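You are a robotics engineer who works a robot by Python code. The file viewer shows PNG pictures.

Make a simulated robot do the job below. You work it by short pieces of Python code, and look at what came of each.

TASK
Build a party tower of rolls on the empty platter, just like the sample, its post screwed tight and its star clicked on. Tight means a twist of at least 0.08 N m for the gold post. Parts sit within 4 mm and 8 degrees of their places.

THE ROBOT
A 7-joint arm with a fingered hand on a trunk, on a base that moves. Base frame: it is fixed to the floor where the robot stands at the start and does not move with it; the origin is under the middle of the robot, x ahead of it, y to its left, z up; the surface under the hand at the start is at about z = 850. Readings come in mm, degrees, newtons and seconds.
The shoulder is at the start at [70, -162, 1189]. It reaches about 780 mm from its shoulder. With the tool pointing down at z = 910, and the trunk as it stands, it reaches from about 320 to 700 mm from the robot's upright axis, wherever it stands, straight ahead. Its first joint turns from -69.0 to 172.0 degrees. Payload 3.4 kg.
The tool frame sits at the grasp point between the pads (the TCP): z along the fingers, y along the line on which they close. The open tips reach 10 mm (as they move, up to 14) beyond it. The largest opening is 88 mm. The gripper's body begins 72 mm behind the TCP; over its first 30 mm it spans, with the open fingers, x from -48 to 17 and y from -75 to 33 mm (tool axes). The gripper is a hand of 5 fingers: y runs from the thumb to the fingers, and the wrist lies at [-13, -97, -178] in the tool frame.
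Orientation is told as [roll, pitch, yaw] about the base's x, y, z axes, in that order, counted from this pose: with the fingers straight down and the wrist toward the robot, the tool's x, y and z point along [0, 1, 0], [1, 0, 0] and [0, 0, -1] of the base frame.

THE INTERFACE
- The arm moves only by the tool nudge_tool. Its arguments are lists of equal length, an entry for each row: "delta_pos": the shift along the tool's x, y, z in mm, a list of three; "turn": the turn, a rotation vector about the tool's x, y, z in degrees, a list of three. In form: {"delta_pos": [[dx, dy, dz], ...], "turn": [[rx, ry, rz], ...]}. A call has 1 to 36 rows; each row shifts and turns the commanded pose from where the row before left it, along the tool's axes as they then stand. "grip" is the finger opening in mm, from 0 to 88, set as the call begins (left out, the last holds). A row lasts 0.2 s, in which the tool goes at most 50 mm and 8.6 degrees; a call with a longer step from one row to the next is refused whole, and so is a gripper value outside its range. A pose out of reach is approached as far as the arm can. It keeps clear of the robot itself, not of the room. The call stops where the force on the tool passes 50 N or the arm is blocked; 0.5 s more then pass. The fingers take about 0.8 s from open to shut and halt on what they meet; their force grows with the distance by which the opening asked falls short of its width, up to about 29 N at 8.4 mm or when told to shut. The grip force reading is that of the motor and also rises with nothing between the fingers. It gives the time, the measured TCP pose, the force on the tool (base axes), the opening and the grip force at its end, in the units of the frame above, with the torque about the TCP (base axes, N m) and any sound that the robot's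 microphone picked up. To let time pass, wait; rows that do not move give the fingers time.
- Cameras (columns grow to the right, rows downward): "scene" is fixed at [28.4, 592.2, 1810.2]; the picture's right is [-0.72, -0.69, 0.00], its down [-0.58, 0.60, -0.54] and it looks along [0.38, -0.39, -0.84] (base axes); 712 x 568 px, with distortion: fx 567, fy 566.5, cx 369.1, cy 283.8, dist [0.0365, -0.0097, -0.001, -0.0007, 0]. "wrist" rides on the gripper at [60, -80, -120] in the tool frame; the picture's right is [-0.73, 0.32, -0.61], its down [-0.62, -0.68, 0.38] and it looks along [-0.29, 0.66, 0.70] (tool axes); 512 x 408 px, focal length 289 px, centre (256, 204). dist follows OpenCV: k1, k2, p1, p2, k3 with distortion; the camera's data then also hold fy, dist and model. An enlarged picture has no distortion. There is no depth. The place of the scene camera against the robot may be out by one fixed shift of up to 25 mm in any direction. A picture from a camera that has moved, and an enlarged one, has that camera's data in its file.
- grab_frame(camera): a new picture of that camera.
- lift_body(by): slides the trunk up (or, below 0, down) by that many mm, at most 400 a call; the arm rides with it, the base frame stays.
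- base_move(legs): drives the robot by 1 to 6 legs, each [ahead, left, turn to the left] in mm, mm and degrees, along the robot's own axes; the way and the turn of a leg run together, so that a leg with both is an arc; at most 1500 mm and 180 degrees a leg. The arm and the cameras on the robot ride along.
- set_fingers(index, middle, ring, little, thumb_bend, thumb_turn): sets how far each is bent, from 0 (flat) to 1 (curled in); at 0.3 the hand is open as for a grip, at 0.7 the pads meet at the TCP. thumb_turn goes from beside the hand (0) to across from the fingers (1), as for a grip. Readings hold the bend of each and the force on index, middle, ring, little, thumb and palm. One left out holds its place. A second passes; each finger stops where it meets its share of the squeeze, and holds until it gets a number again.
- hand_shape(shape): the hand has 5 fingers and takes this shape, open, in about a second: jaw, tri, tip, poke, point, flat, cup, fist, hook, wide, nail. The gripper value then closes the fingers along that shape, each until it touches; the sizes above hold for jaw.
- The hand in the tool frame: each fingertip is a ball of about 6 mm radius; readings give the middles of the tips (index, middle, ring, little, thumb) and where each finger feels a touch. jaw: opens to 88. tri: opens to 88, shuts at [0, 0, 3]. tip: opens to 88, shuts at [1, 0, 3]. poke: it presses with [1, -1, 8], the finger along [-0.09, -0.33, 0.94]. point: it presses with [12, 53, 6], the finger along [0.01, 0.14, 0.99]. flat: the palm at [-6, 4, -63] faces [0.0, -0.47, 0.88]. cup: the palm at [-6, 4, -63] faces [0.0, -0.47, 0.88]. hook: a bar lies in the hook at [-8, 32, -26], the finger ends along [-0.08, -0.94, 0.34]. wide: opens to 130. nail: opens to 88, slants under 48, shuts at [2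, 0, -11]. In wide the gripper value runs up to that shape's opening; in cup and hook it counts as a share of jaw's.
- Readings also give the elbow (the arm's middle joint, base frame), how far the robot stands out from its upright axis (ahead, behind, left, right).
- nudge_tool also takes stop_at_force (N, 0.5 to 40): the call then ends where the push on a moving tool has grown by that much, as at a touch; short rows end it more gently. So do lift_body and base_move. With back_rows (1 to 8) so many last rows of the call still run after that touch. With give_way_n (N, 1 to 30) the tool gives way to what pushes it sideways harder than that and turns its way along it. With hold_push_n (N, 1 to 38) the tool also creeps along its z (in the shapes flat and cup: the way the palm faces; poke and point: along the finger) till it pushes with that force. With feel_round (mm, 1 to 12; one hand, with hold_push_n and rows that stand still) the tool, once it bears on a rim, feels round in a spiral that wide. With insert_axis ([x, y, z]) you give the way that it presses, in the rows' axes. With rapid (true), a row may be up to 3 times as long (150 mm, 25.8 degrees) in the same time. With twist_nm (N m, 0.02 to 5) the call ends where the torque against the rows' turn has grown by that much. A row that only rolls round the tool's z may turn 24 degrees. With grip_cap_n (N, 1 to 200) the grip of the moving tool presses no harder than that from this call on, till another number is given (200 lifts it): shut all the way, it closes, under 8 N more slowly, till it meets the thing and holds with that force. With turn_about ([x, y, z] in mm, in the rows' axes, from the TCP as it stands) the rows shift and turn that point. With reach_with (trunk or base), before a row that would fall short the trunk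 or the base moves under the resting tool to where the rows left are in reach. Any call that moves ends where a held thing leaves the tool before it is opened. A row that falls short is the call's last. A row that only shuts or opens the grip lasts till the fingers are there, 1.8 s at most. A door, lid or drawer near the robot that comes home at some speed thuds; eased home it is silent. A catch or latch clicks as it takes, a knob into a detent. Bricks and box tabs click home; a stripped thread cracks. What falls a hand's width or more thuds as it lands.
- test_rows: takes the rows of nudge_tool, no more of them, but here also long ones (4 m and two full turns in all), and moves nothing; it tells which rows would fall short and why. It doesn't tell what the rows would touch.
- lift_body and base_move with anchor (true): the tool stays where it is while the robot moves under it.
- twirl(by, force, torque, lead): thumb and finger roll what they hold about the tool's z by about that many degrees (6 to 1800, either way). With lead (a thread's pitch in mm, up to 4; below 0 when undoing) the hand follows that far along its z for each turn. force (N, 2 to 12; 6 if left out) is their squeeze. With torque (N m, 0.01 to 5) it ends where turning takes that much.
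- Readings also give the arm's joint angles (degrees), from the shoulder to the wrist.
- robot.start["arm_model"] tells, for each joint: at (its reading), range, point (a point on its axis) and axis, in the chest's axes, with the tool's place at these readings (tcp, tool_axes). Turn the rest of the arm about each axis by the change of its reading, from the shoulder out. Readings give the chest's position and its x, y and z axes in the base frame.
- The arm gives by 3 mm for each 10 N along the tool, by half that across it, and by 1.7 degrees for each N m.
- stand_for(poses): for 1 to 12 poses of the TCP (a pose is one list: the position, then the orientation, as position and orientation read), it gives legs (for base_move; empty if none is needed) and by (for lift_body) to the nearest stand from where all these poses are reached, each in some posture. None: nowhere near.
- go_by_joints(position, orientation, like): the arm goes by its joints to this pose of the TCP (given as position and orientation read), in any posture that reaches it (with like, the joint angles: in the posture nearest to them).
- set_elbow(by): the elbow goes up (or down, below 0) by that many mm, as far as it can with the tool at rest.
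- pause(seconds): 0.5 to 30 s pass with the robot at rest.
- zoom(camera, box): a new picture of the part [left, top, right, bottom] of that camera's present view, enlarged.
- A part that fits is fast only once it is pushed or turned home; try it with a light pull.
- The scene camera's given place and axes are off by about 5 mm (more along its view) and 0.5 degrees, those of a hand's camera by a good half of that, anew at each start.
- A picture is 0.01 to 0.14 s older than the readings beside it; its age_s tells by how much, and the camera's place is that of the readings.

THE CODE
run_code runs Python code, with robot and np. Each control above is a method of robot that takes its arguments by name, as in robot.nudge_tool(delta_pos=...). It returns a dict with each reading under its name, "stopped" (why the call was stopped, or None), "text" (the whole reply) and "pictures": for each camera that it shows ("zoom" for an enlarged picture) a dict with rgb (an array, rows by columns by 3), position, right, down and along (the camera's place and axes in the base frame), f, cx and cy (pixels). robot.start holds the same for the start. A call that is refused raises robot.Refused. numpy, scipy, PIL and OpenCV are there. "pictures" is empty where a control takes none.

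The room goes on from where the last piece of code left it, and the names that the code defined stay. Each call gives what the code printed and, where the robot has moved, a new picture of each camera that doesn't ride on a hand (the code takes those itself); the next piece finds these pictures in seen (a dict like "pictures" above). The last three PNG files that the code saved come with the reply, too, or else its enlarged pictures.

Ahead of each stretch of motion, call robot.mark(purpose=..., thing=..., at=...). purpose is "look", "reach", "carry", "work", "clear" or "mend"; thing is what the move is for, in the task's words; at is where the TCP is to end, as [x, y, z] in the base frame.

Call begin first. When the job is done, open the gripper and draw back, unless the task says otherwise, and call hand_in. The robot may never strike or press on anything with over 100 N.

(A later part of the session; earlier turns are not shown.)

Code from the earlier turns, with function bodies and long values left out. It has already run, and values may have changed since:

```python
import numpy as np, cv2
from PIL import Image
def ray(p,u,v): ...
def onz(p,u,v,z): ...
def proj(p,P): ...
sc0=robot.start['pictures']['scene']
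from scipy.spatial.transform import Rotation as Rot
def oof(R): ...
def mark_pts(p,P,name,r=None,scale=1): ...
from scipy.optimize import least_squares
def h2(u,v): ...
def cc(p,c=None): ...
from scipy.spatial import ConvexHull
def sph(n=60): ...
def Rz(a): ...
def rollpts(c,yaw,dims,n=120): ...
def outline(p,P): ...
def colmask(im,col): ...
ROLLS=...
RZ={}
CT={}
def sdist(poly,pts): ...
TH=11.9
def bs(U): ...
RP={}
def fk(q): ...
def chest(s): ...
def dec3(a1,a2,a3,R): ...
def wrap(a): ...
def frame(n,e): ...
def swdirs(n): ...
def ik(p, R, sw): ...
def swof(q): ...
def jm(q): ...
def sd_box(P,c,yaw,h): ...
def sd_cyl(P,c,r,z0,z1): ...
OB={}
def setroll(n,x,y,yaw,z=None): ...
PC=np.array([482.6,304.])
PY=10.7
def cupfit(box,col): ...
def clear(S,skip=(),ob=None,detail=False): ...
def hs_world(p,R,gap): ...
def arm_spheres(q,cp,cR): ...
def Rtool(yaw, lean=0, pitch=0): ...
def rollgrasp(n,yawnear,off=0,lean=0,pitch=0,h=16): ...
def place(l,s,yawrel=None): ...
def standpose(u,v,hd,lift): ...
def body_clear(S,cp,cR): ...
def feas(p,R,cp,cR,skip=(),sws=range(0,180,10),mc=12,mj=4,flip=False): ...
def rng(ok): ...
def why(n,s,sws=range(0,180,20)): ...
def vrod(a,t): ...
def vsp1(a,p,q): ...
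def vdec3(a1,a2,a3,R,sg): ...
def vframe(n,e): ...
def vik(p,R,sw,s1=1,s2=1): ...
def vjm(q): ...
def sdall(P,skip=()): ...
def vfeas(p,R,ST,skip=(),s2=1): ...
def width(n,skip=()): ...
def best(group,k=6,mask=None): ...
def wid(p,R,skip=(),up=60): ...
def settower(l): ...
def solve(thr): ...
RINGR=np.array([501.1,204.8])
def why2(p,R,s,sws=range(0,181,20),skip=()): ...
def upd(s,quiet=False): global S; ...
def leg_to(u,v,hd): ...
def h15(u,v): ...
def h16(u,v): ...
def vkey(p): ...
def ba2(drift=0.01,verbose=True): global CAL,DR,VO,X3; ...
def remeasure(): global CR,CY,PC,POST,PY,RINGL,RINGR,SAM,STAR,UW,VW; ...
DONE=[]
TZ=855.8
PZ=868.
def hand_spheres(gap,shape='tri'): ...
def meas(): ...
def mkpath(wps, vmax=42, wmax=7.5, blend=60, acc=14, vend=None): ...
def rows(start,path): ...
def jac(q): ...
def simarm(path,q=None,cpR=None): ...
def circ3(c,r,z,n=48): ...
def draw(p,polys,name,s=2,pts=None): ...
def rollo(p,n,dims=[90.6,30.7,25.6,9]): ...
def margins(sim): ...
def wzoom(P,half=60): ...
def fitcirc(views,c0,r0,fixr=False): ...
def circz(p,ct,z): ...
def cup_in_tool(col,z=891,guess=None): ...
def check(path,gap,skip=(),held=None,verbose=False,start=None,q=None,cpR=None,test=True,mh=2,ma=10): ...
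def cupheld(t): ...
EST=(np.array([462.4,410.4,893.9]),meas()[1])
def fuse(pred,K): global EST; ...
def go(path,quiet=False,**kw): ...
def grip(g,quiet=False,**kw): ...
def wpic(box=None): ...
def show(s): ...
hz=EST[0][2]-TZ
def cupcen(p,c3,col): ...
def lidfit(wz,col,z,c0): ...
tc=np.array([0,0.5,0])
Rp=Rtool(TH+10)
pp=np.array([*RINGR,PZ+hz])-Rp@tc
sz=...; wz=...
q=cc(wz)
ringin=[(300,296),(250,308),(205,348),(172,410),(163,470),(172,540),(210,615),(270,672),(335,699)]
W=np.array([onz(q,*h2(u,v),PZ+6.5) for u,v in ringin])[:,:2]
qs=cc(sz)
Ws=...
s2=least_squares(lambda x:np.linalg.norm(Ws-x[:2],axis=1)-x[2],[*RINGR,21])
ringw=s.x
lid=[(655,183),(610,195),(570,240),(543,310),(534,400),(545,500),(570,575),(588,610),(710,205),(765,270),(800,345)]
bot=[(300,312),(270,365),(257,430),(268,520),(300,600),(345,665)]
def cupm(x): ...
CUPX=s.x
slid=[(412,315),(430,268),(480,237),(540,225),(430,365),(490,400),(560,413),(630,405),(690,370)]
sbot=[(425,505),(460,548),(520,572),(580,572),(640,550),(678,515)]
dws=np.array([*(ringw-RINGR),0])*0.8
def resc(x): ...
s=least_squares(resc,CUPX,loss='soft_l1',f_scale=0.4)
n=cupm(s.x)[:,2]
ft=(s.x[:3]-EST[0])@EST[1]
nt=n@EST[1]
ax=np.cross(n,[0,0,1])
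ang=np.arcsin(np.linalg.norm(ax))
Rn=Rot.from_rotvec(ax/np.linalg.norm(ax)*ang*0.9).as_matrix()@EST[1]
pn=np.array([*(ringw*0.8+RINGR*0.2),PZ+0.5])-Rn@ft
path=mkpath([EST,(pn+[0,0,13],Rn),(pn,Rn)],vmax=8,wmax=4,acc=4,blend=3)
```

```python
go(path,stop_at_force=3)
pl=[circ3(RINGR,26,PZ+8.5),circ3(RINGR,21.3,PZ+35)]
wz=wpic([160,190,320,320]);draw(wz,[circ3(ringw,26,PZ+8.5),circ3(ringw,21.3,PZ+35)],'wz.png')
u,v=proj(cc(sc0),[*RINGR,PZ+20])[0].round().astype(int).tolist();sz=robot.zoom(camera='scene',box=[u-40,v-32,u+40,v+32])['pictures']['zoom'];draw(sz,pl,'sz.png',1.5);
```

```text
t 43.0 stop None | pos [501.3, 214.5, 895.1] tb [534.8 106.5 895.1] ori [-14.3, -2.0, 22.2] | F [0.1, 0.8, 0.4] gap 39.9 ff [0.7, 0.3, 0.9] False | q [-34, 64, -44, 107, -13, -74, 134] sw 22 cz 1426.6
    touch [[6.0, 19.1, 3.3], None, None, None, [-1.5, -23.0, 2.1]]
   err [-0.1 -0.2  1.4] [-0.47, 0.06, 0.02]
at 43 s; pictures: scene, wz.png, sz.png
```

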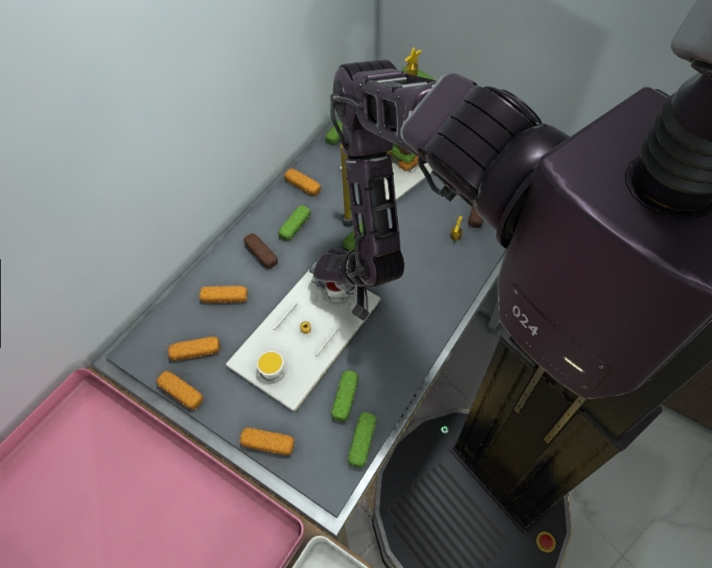

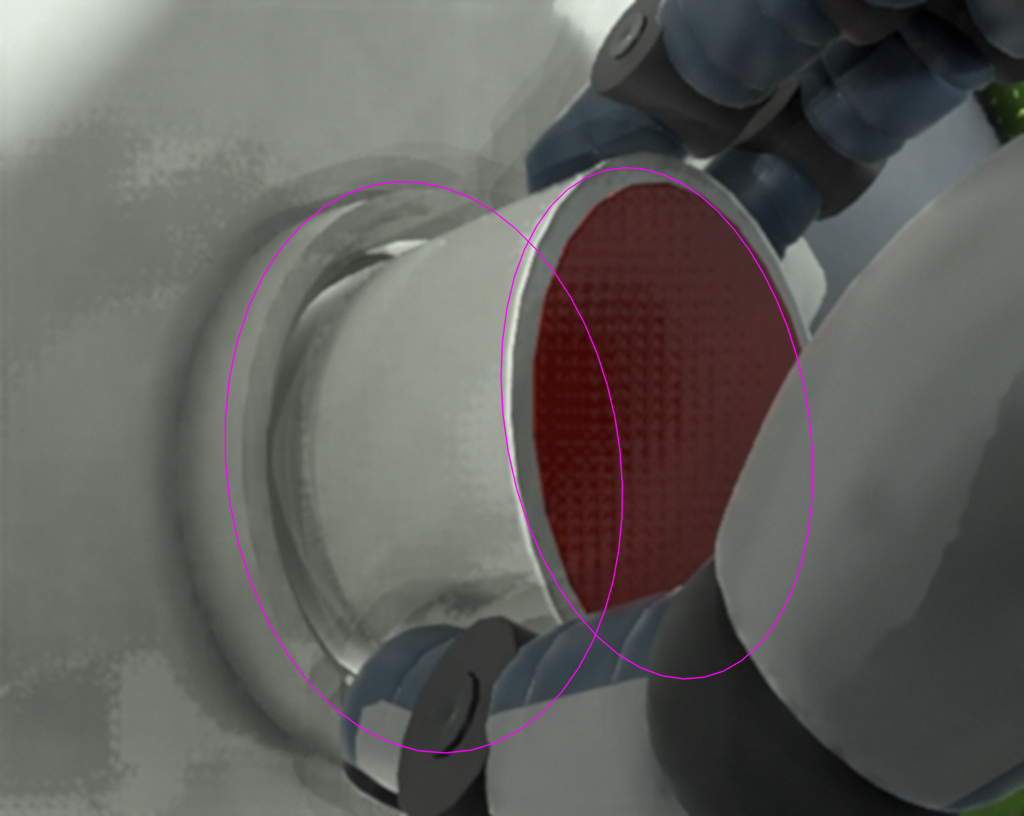

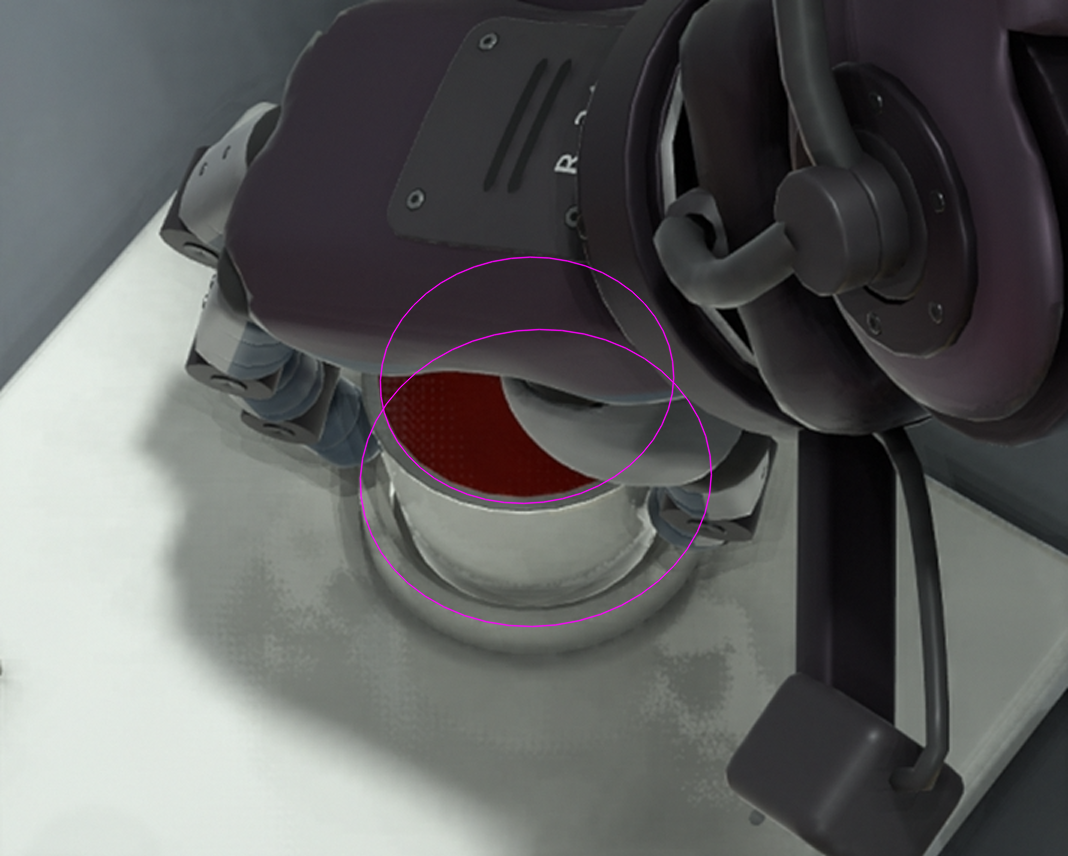

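```python
robot.mark(purpose='clear',thing='red dip',at=(EST[0]+[0,0,45]).round(1).tolist())
go([(EST[0]+[0,0,-1.5],EST[1]),(EST[0]+[0,0,-1.5],EST[1]),(EST[0]+[0,0,-1.5],EST[1])],grip=60,grip_cap_n=4)
DONE.append('red');OB['red']=('cyl',RINGR,24.2,PZ,PZ+35)
g,Rg=rollgrasp('o2',-56)
for via in [(640,190,950,-20),(660,210,945,-25)]:
    path=mkpath([EST,(EST[0]+[0,0,50],EST[1]),(bs(via[:3]),Rtool(TH+via[3])),(g+[0,0,34],Rg)],blend=35,wmax=7)
    ok=check(path+mkpath([path[-1],(g,Rg)],vmax=20),58,skip=('table',));print(ok)
    if ok: break
if ok and S['finger_gap']>56:
    robot.mark(purpose='reach',thing='orange roll',at=g.round(1).tolist())
    go(path)
    w3=wpic();draw(w3,[rollo(w3,'o2')],'w3.png')
    u,v=proj(cc(sc0),[*RINGR,PZ+20])[0].round().astype(int).tolist();sz=robot.zoom(camera='scene',box=[u-40,v-32,u+40,v+32])['pictures']['zoom'];draw(sz,pl,'sz.png',1)
    print('red at',circz(sz,cupcen(sz,np.array([*RINGR,PZ+35]),'red'),PZ+35),RINGR)
```

```text
t 44.1 stop None | pos [501.6, 214.6, 891.6] tb [535.1 106.6 891.6] ori [-14.3, -2.0, 22.2] | F [0.2, 0.9, 0.6] gap 61.2 ff [0.0, 0.1, 0.0] False | q [-34, 64, -44, 106, -13, -74, 133] sw 22 cz 1426.6
    mean force [-0.27, 0.63, -0.08]
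   err [ 0.3 -0.1 -1.1] [-0.3, 0.04, 0.01]
17 rows; hand (3.3, 'red', 25, 0) arm (144.9, 'yel', 0, 16) held  ikerr 0.3 margins [ 3. 27.] q end [ 12.  47. -30.  46.  27. -71. 126.] sw 96
True
t 47.9 stop None | pos [656.8, 373.5, 906.5] tb [719.7 230.  906.5] ori [0.2, 0.1, -44.2] | F [-0.1, 0.4, 0.8] gap 61.4 ff [0.1, 0.1, 0.0] False | q [5, 53, -26, 61, 30, -79, 130] sw 93 cz 1424.1
   err [-1.1  0.3  0.7] [0.21, -0.07, 0.13]
red at (array([501.1, 212.1,  21.4]), np.float64(0.08910000943843278)) [501.7 211.2]
at 48 s; pictures: scene, w3.png, sz.png
```

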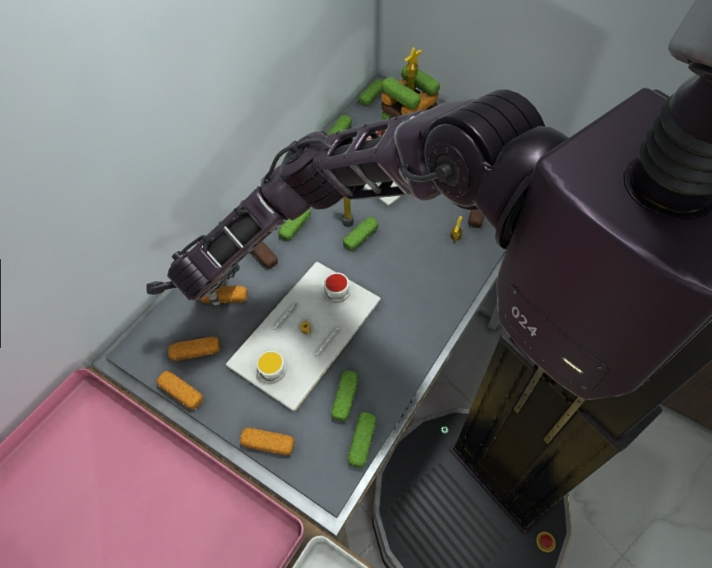

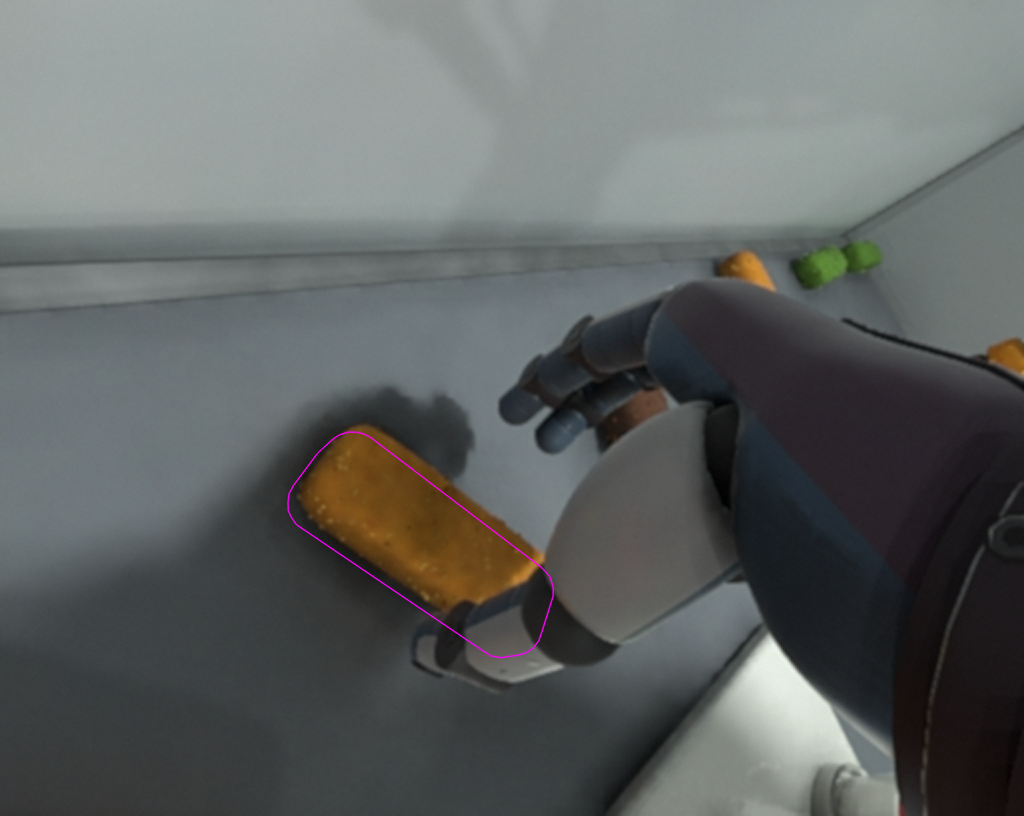

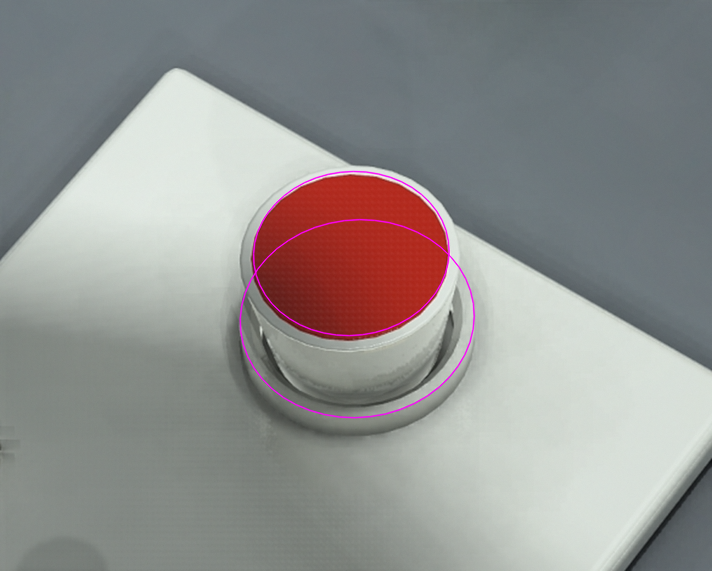

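```python
RD=[90.6,30.7,25.6,9]
def handmask(p,margin=1.0):
    q=cc(p);m=np.zeros(p['rgb'].shape[:2],np.uint8);T_=np.array(S['fingertips']);th=T_[4]
    L=[[*th,8],[th[0]+1,th[1]-4,th[2]-14,10.5],[th[0]+1,(th[1]-4)*.7-.3*38,-26,10.5],[0,(th[1]-4)*.5-.5*38,-38,12],[2,-37,-52,15],[2,-34,-64,18],[2,-30,-78,20],[-2,-5,-85,24],[-2,18,-68,19]]
    for i in(0,1): L+=[[*T_[i],7],[T_[i][0],T_[i][1]+5,T_[i][2]-12,8.5],[T_[i][0],T_[i][1]+8,T_[i][2]-25,9]]
    for h in L:
        P=p['toolP']+p['toolR']@np.array(h[:3]);cv2.fillPoly(m,[outline(q,P+sph(60)*(h[3]+margin)).astype(np.int32)],1)
    return m
def rollcontour(p,c,yaw,col,grow=5,mask=None):
    q=cc(p);m=colmask(p['rgb'],col);roi=np.zeros_like(m);cv2.fillPoly(roi,[outline(q,rollpts(c,yaw,[RD[0]+2*grow,RD[1]+2*grow,RD[2]+grow,9])).astype(np.int32)],1)
    mm=m&roi;cs,_=cv2.findContours(mm,cv2.RETR_EXTERNAL,cv2.CHAIN_APPROX_NONE);ct=np.vstack([k[:,0,:] for k in cs if len(k)>60])
    inner=cv2.erode(roi,np.ones((5,5),np.uint8),borderValue=0);k=inner[ct[:,1],ct[:,0]]>0
    if mask is not None: k&=mask[ct[:,1],ct[:,0]]==0
    return ct[k][::3].astype(float)
def fitviews(views,c,yaw,free=(0,1,3),prior=None,tilt=(0,0)):
    x0=np.array([*c,yaw,*tilt],float);free=list(free)
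    def model(x): return (rollpts(np.zeros(3),0,RD)@(Rz(x[3])@Rot.from_euler('xy',x[4:6],degrees=True).as_matrix()).T)+x[:3]
    def res(y):
        x=x0.copy();x[free]=y;P=model(x);r=[]
        for p,ct in views:
            q=cc(p);r.append(sdist(outline(q,P),ct)*((x[:3]-q['position'])@q['along'])/q['f'])
        return np.concatenate(r)
    s=least_squares(res,x0[free],loss='soft_l1',f_scale=0.7);s=least_squares(res,s.x,loss='cauchy',f_scale=0.4)
    x=x0.copy();x[free]=s.x;return x,float(np.median(np.abs(s.fun))),model(x)
def wroll(c,yaw,col,name='wz.png',free=(0,1,3),half=110):
    p=wzoom(c,half);mk=handmask(p);ct=rollcontour(p,c,yaw,col,mask=mk);x,e,P=fitviews([(p,ct)],c,yaw,free)
    im=draw(p,[outline(cc(p),P)],None)
    for u,v in ct: cv2.circle(im,(int(2*u+.5),int(2*v+.5)),1,(0,255,255),-1)
    if name: Image.fromarray(im).save(name)
    return x,e,p,ct
c=OB['o2'][1];x,e,p_,ct=wroll(c,OB['o2'][2],'o');print(x,e,c,OB['o2'][2],(x[:3]-c)@EST[1])
print('free z',fitviews([(p_,ct)],c,OB['o2'][2],(0,1,2,3))[:2])
print('both',fitviews([(p_,ct),(RZ['o2'],CT['o2'])],c,OB['o2'][2],(0,1,2,3))[:2])
u,v=proj(cc(sc0),EST[0])[0].round().astype(int).tolist();sz=robot.zoom(camera='scene',box=[u-50,v-40,u+50,v+40])['pictures']['zoom']
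mark_pts(cc(sz),EST[0]+np.array(S['fingertips'])[[0,1,4]]@EST[1].T,'sz.png',6,1.5)
```

```text
[ 659.8  369.2  868.3 -134.2    0.     0. ] 0.39403626666818364 [657.9 373.2 868.3] -134.33094526611163 [-1.6  4.2 -0. ]
free z (array([ 657.6,  372.1,  874.2, -134.7,    0. ,    0. ]), 0.13589975250636255)
both (array([ 657. ,  372.6,  872.4, -138.3,    0. ,    0. ]), 0.9338325348584513)
at 48 s; pictures: wz.png, sz.png
```

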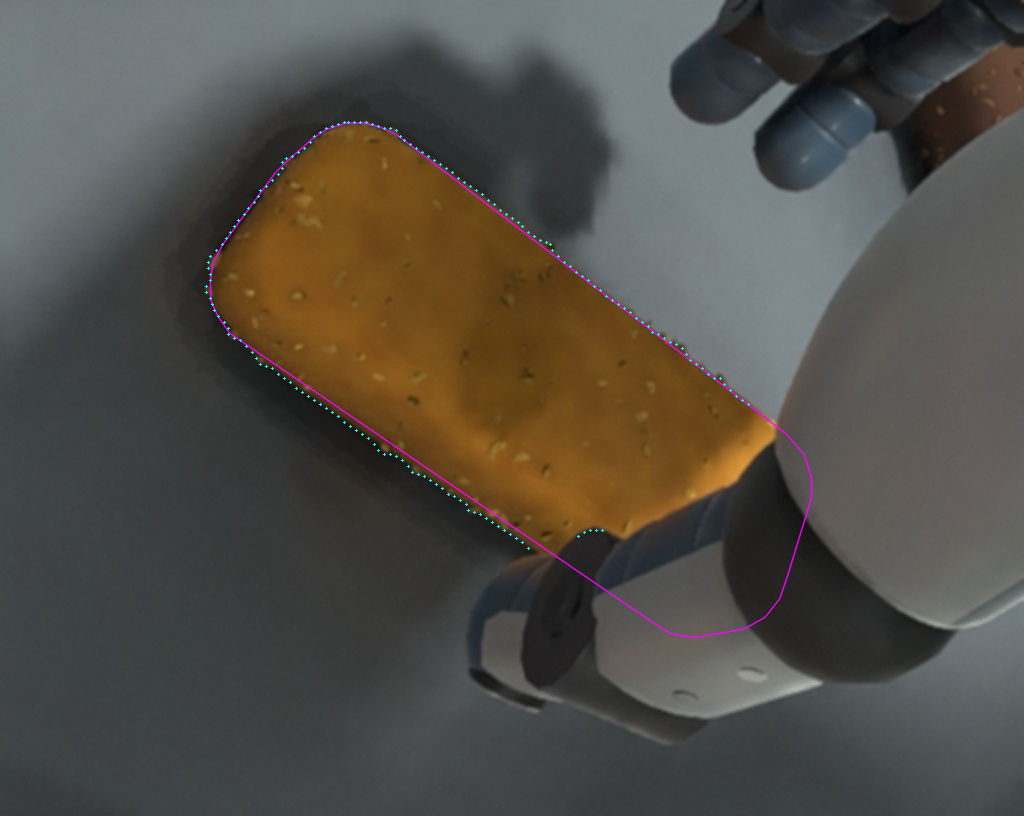

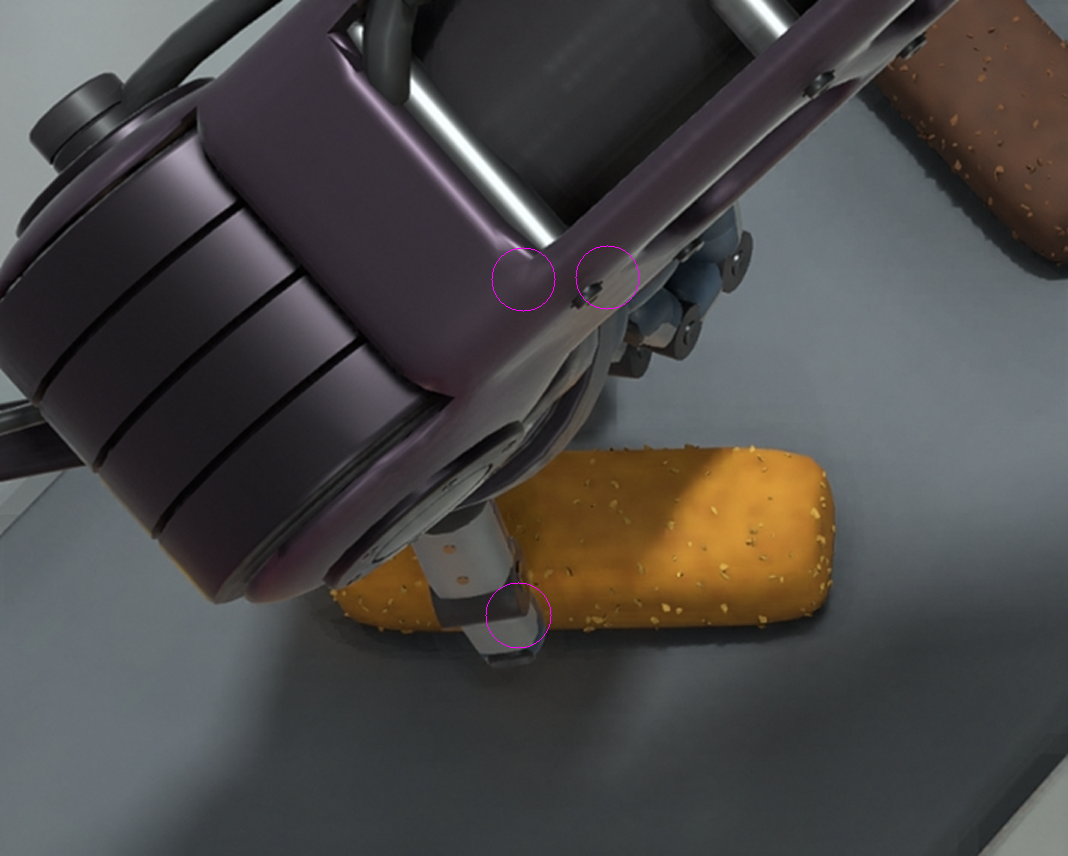

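```python
g=np.array([658.3,371.2,TZ+16+3.5]);Rg=Rtool(-134.3+90)
path=mkpath([EST,(g,Rg)],vmax=14,acc=7)
if check(path,46,skip=('table',)):
    go(path,grip=46,grip_cap_n=5)
    c=np.array([*g[:2],TZ+12.5+3.5]);x,e,p_,ct=wroll(c,-134.3,'o');print(x,e,(x[:3]-EST[0])@EST[1])
    x2=fitviews([(p_,ct)],c,-134.3,(0,1,2,3));print('free z',x2[:2],(x2[0][:3]-EST[0])@EST[1])
    u,v=proj(cc(sc0),EST[0])[0].round().astype(int).tolist();sz=robot.zoom(camera='scene',box=[u-50,v-40,u+50,v+40])['pictures']['zoom']
    mark_pts(cc(sz),EST[0]+np.array(S['fingertips'])[[0,1,4]]@EST[1].T,'sz.png',6,1.5)
```

```text
4 rows; hand (5.5, 'o2', 25, 3) arm (148.3, 'yel', 0, 3) held  ikerr 0.1 margins [ 3. 43.] q end [ 10.  48. -28.  49.  27. -73. 127.] sw 95
t 49.2 stop None | pos [659.4, 370.7, 875.1] tb [721.7 226.8 875.1] ori [0.1, -0.2, -44.2] | F [0.2, 0.2, 1.6] gap 45.8 ff [0.0, 0.1, 0.0] False | q [10, 48, -28, 49, 26, -73, 127] sw 95 cz 1424.1
   err [ 1.1 -0.5 -0.2] [-0.07, -0.21, 0.1]
[ 656.2  371.5  871.8 -135.3    0.     0. ] 0.27072051954422705 [-1.3 -2.1  3.4]
free z (array([ 655.5,  372.5,  873.6, -135.4,    0. ,    0. ]), 0.2278608382841331) [-1.2 -3.3  1.6]
at 49 s; pictures: scene, wz.png, sz.png
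```

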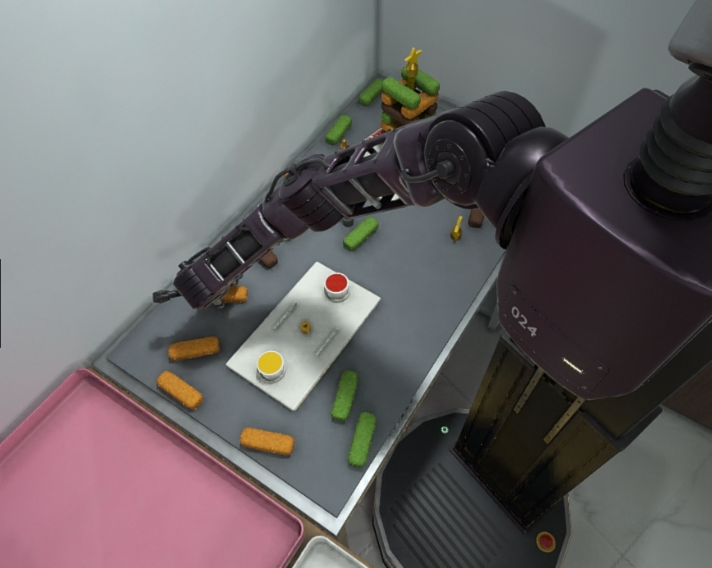

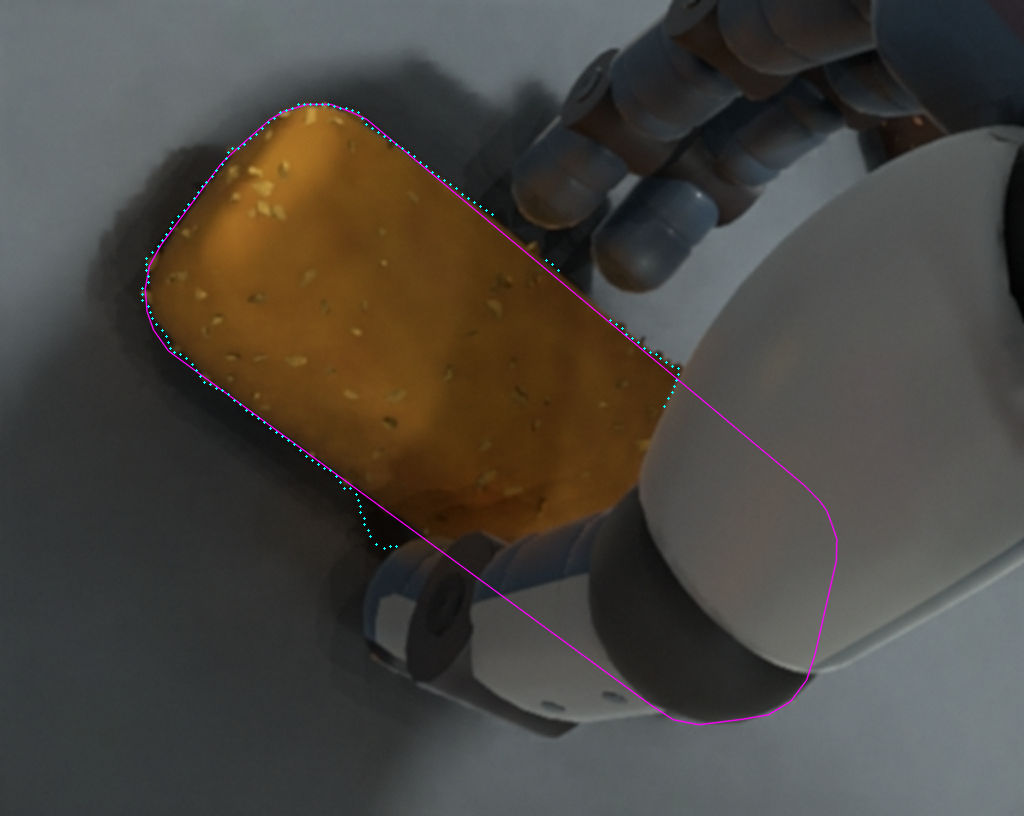

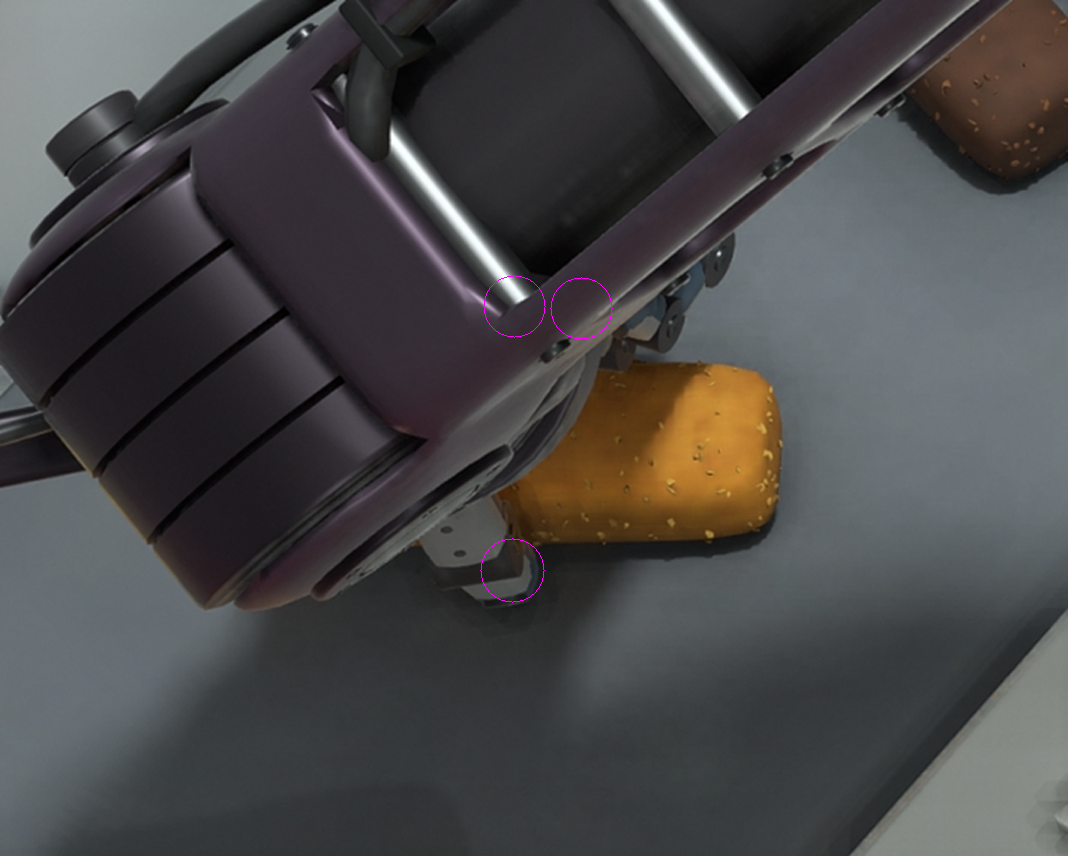

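```python
grip(26,grip_cap_n=5);print(S['fingertips'])
x,e,p_,ct=wroll(np.array([*EST[0][:2],TZ+16]),-135,'o');print(x,e,(x[:3]-EST[0])@EST[1])
x2=fitviews([(p_,ct)],x[:3],x[3],(0,1,2,3));print('free z',x2[:2],(x2[0][:3]-EST[0])@EST[1])
```

```text
t 50.8 stop None | pos [659.4, 370.6, 875.1] tb [721.6 226.7 875.1] ori [0.1, -0.3, -44.2] | F [0.1, 0.1, 0.3] gap 27.8 ff [2.4, 1.9, 4.3] False | q [10, 48, -28, 49, 26, -73, 127] sw 95 cz 1424.1
    mean force [-0.11, 0.09, 0.13]
    touch [[6.3, 14.3, 2.8], [-7.0, 13.9, 3.0], None, None, [-0.1, -17.1, 2.5]]
[[7.5, 17.8, 2.6], [-7.6, 19.6, 3.0], [-20.8, -6.1, -50.6], [-30.0, -7.5, -55.7], [0.3, -20.7, 2.3]]
[ 657.4  370.4  871.8 -136.     0.     0. ] 0.20211864342743913 [-1.4 -0.7  3.4]
free z (array([ 657.2,  370.8,  872.8, -135.7,    0. ,    0. ]), 0.21458400951577636) [-1.3 -1.1  2.4]
at 51 s; pictures: scene, wz.png
```

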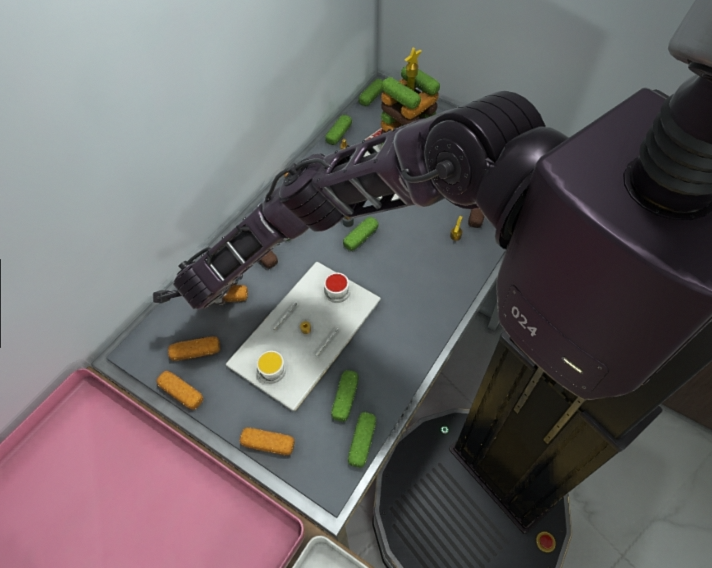

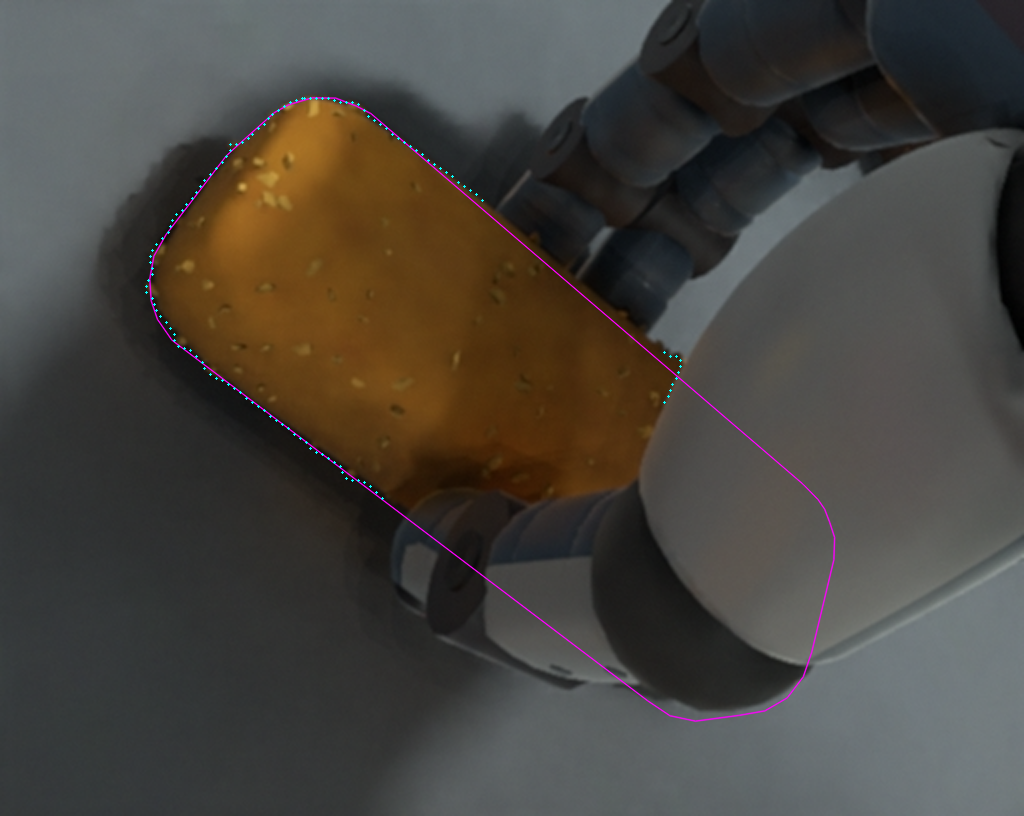

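```python
g=EST[0]+EST[1]@[-20.3,-1.0,0];robot.mark(purpose='mend',thing='orange roll',at=g.round(1).tolist())
g[2]=EST[0][2]
go([(EST[0],EST[1])]+mkpath([EST,(g,EST[1])],vmax=10,acc=6),grip=42)
grip(25,grip_cap_n=6);print(S['fingertips'])
# better shape model: superellipsoid
_t=np.linspace(0,2*np.pi,28,endpoint=False);_s=np.linspace(-np.pi/2,np.pi/2,23)
def sgnp(v,e): return np.sign(v)*np.abs(v)**e
def sepoints(a,b,c,p,q):
    # even sampling of normals through the support function of the dual norm
    N=sph(420)*[a,b,c]**np.array([-.6,-.6,-.6]);N=np.vstack([N,N*[0.15,1,1],N*[1,0.2,1],N*[1,1,0.2]])*[a,b,c];pd=p/(p-1);qd=q/(q-1)
    m=(np.abs(N[:,1])**qd+np.abs(N[:,2])**qd)**(1/qd);n=(np.abs(N[:,0])**pd+m**pd)**(1/pd)
    return np.c_[a*sgnp(N[:,0]/n,pd-1),b*(m/n)**(pd-1)*sgnp(N[:,1]/m,qd-1),c*(m/n)**(pd-1)*sgnp(N[:,2]/m,qd-1)]
ns=[n for n in ROLLS if n!='g1'];qs_=[cc(RZ[n]) for n in ns]
def res(x):
    P=sepoints(*x[:2],12.6,*x[2:4])[::2];r=[]
    for i,n in enumerate(ns):
        y=x[4+3*i:7+3*i];c=np.array([y[0],y[1],TZ+12.6]);r.append(sdist(outline(qs_[i],P@Rz(y[2]).T+c),CT[n][::3])*((c-qs_[i]['position'])@qs_[i]['along'])/qs_[i]['f'])
    return np.concatenate(r)
s=least_squares(res,np.r_[[45.5,15.5,8,3.5],np.ravel([RP[n] for n in ns])],loss='cauchy',f_scale=0.5,max_nfev=12);print(s.x[:4].round(2).tolist(),np.sqrt(np.mean(s.fun**2)),np.abs(s.x[4:].reshape(-1,3)-[RP[n] for n in ns]).max(0))
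SE=sepoints(*s.x[:2],12.6,*s.x[2:4]);SE=SE[ConvexHull(SE).vertices]
```

```text
t 52.9 stop None | pos [643.5, 357.3, 875.6] tb [703.3 216.9 875.6] ori [0.2, -0.3, -44.2] | F [-0.2, 0.4, 0.4] gap 41.6 ff [0.0, 0.0, 0.0] False | q [4, 50, -27, 57, 27, -75, 131] sw 92 cz 1424.1
   err [-0.5  0.2  0.4] [-0.01, -0.23, 0.05]
t 54.3 stop None | pos [643.7, 356.8, 875.8] tb [703.4 216.4 875.8] ori [0.1, -0.3, -44.2] | F [-0.2, -0.1, -0.7] gap 26.9 ff [3.2, 2.6, 5.6] False | q [4, 50, -27, 57, 27, -75, 131] sw 92 cz 1424.1
    mean force [-0.14, 0.0, 0.27]
    touch [[6.2, 14.4, 3.7], [-7.0, 15.1, 2.9], None, None, [0.4, -16.6, 2.1]]
[[6.6, 19.0, 3.7], [-6.4, 18.8, 3.6], [-21.5, -6.5, -50.1], [-29.9, -5.6, -54.9], [0.2, -21.6, 2.1]]
[45.42, 15.61, 6.31, 3.54] 0.24910077677227702 [0.3 0.4 0.2]
at 54 s; pictures: scene
```

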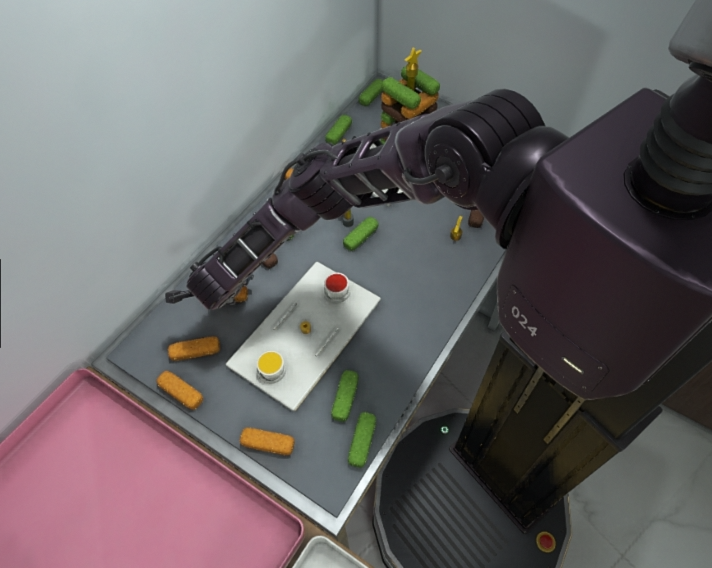

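```python
def rollpts(c,yaw,dims=None,n=None):
    sc=np.ones(3) if dims is None else np.array(dims[:3])/RD[:3]
    return (SE*sc)@Rz(yaw).T+c
LH=25.1;OFF=28.9
def slot(l,s):
    d=Rz(PY)@([s*OFF,0,0] if l%2==0 else [0,s*OFF,0]);return np.array([*PC,PZ+LH*(l+.5)])+d,PY+(90 if l%2==0 else 0)
def heldspheres(ct_,Rr=None):
    L=np.array([[x,y,z,8.] for x in(-37,-18,0,18,37) for y in(-7.3,7.3) for z in(-4.3,4.3)])
    if Rr is not None: L[:,:3]=L[:,:3]@Rr.T
    L[:,:3]+=ct_;return L
def inhand(col,guess,yawg,free=(0,1,3),name='wz.png'):
    # guess: centre in tool axes
    c=EST[0]+EST[1]@guess;x,e,p_,ct=wroll(c,yawg,col,name,free,half=125);return x,e,p_,ct,(x[:3]-EST[0])@EST[1]
x,e,p_,ct,HT=inhand('o',np.array([19,-1,2.8]),-135);print(x,e,HT)
x2=fitviews([(p_,ct)],x[:3],x[3],(0,1,2,3));print('free z',x2[:2],(x2[0][:3]-EST[0])@EST[1])
HY=(x[3]-(oof(EST[1])[2]+90)+90)%180-90;print('yaw in hand',HY)
c,yw=slot(0,1);Rp=Rtool(PY-HY);pp=c-Rp@HT
path=mkpath([EST,(EST[0]+[0,0,30],Rz(12)@EST[1]),(pp+bs([35,0,42]),Rz(-8)@Rp),(pp+[0,0,19],Rp)],vmax=28,wmax=7,acc=7,blend=30)
OB.pop('o2')
ok=check(path+[(pp+[0,0,10],Rp),(pp+[0,0,0.6],Rp)],29,skip=('table',),held=heldspheres(HT),mh=1.5)
if ok:
    robot.mark(purpose='carry',thing='orange roll',at=pp.round(1).tolist())
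    go(path)
```

```text
[ 657.6  372.   872.7 -134.6    0.     0. ] 0.17599686295958553 [20.3 -0.5  2.8]
free z (array([ 657.7,  371.9,  872.5, -134.6,    0. ,    0. ]), 0.16523930811158444) [20.4 -0.4  3. ]
yaw in hand -0.34124801284173145
14 rows; hand (5.5, 'plat', 14, 13) arm (149.4, 'yel', 0, 0) held [(0.9, 'plat', 1, 13), (3.8, 'socket', 9, 12)] ikerr 0.3 margins [ 6. 31.] q end [-28.  62. -37. 102.  -6. -65. 139.] sw 48
t 58.0 stop None | pos [515.8, 300.4, 902.3] tb [566.7 187.6 902.3] ori [0.0, -0.1, 10.3] | F [-0.2, -1.0, -0.8] gap 26.9 ff [3.1, 2.5, 5.6] False | q [-29, 66, -36, 106, -4, -68, 140] sw 47 cz 1425.9
    touch [[6.2, 14.8, 2.2], [-8.2, 15.5, 3.2], None, None, [-0.2, -16.2, 2.9]]
   err [-0.   3.  -0.1] [0.02, -0.1, -0.53]
at 58 s; pictures: scene, wz.png
```

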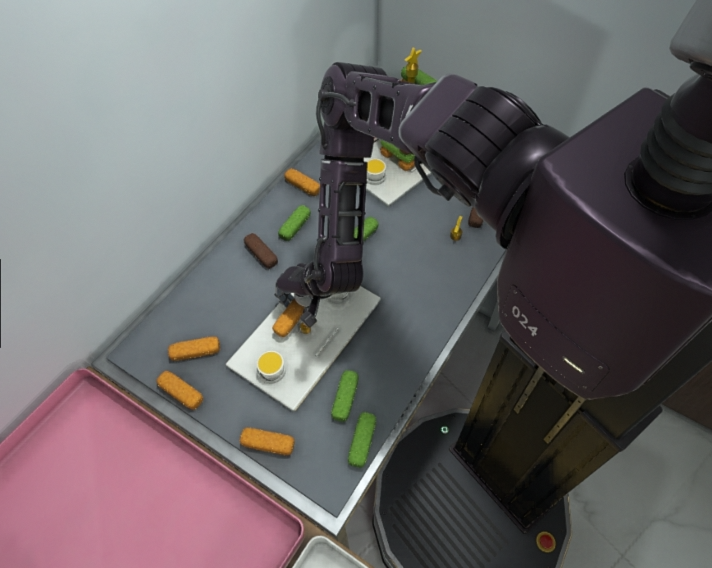

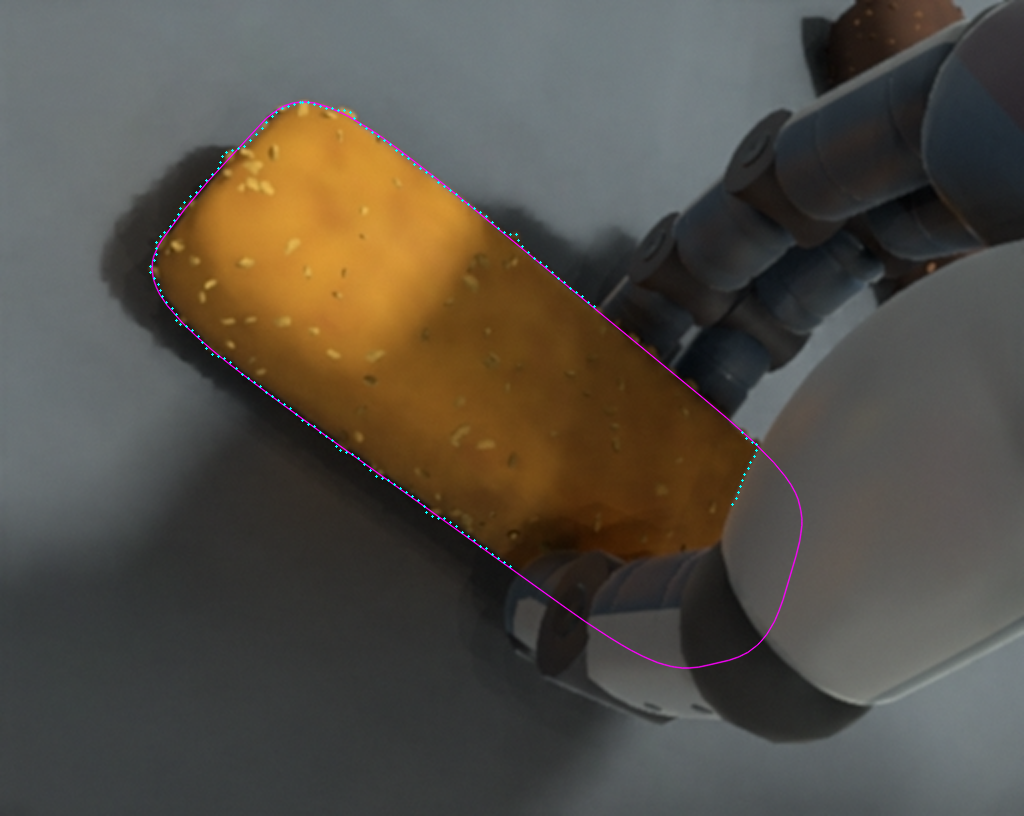

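```python
def szoom(P,half=50):
    u,v=proj(cc(sc0),P)[0].round().astype(int).tolist();h=int(half*.8);return robot.zoom(camera='scene',box=[u-half,v-h,u+half,v+h])['pictures']['zoom']
def scenemask(p,margin=2):
    q=cc(p);m=np.zeros(p['rgb'].shape[:2],np.uint8);T_=np.array(S['fingertips'])
    H=hand_spheres(S['finger_gap']);H=np.vstack([H,[[40,-80,-122,12],[25,-72,-125,14]]]);H[:,:3]=EST[0]+H[:,:3]@EST[1].T
    for h in np.vstack([H,arm_spheres(np.array(S['joint angles'],float),*chest(S))]):
        if (h[:3]-q['position'])@q['along']>h[3]+30: cv2.fillPoly(m,[np.clip(outline(q,h[:3]+sph(40)*(h[3]+margin)),-5000,5000).astype(np.int32)],1)
    return m
def sroll(c,yaw,col,name='sz.png',free=(0,1,3),mask=True,extra=[]):
    p=szoom(c);ct=rollcontour(p,c,yaw,col,mask=scenemask(p) if mask else None);x,e,P=fitviews([(p,ct)],c,yaw,free)
    im=draw(p,[outline(cc(p),P)]+extra,None,1.5)
    for u,v in ct: cv2.circle(im,(int(1.5*u+.25),int(1.5*v+.25)),1,(0,255,255),-1)
    if name: Image.fromarray(im).save(name)
    return x,e,p,ct
def plt_(P): return (np.array(P)[:2]-PC)@Rz(PY)[:2,:2]
cg=EST[0]+EST[1]@HT
xw,e,pw,ctw,ht=inhand('o',HT,PY+90);print('wrist',xw,e,ht,plt_(xw))
xt=fitviews([(pw,ctw)],xw[:3],xw[3],(0,1,2,3,5));print('wrist tilt',xt[:2])
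xs,e,ps,cts=sroll(cg,PY+90,'o');print('scene',xs,e,plt_(xs))
w3=wpic([100,150,356,354]);draw(w3,[circ3(PC,10,PZ+16),circ3(PC,5,PZ+16)]+[np.array([[*PC,PZ+4.5]])+np.array([[a*49.8,-34.4,0],[a*49.8,34.4,0]])@Rz(PY).T for a in(-1,1)],'w3.png');
```

```text
wrist [512.4 315.8 899.5 103.6   0.    0. ] 0.2768043830193958 [17.  -0.3  2.8] [29.6 -1.6]
wrist tilt (array([514.6, 316.3, 895.1, 100.5,   0. ,   6.1]), 0.1109105700687097)
scene [509.9 318.7 899.5 101.9   0.    0. ] 0.21739187631595694 [27.6  1.7]
at 58 s; pictures: wz.png, sz.png, w3.png
```

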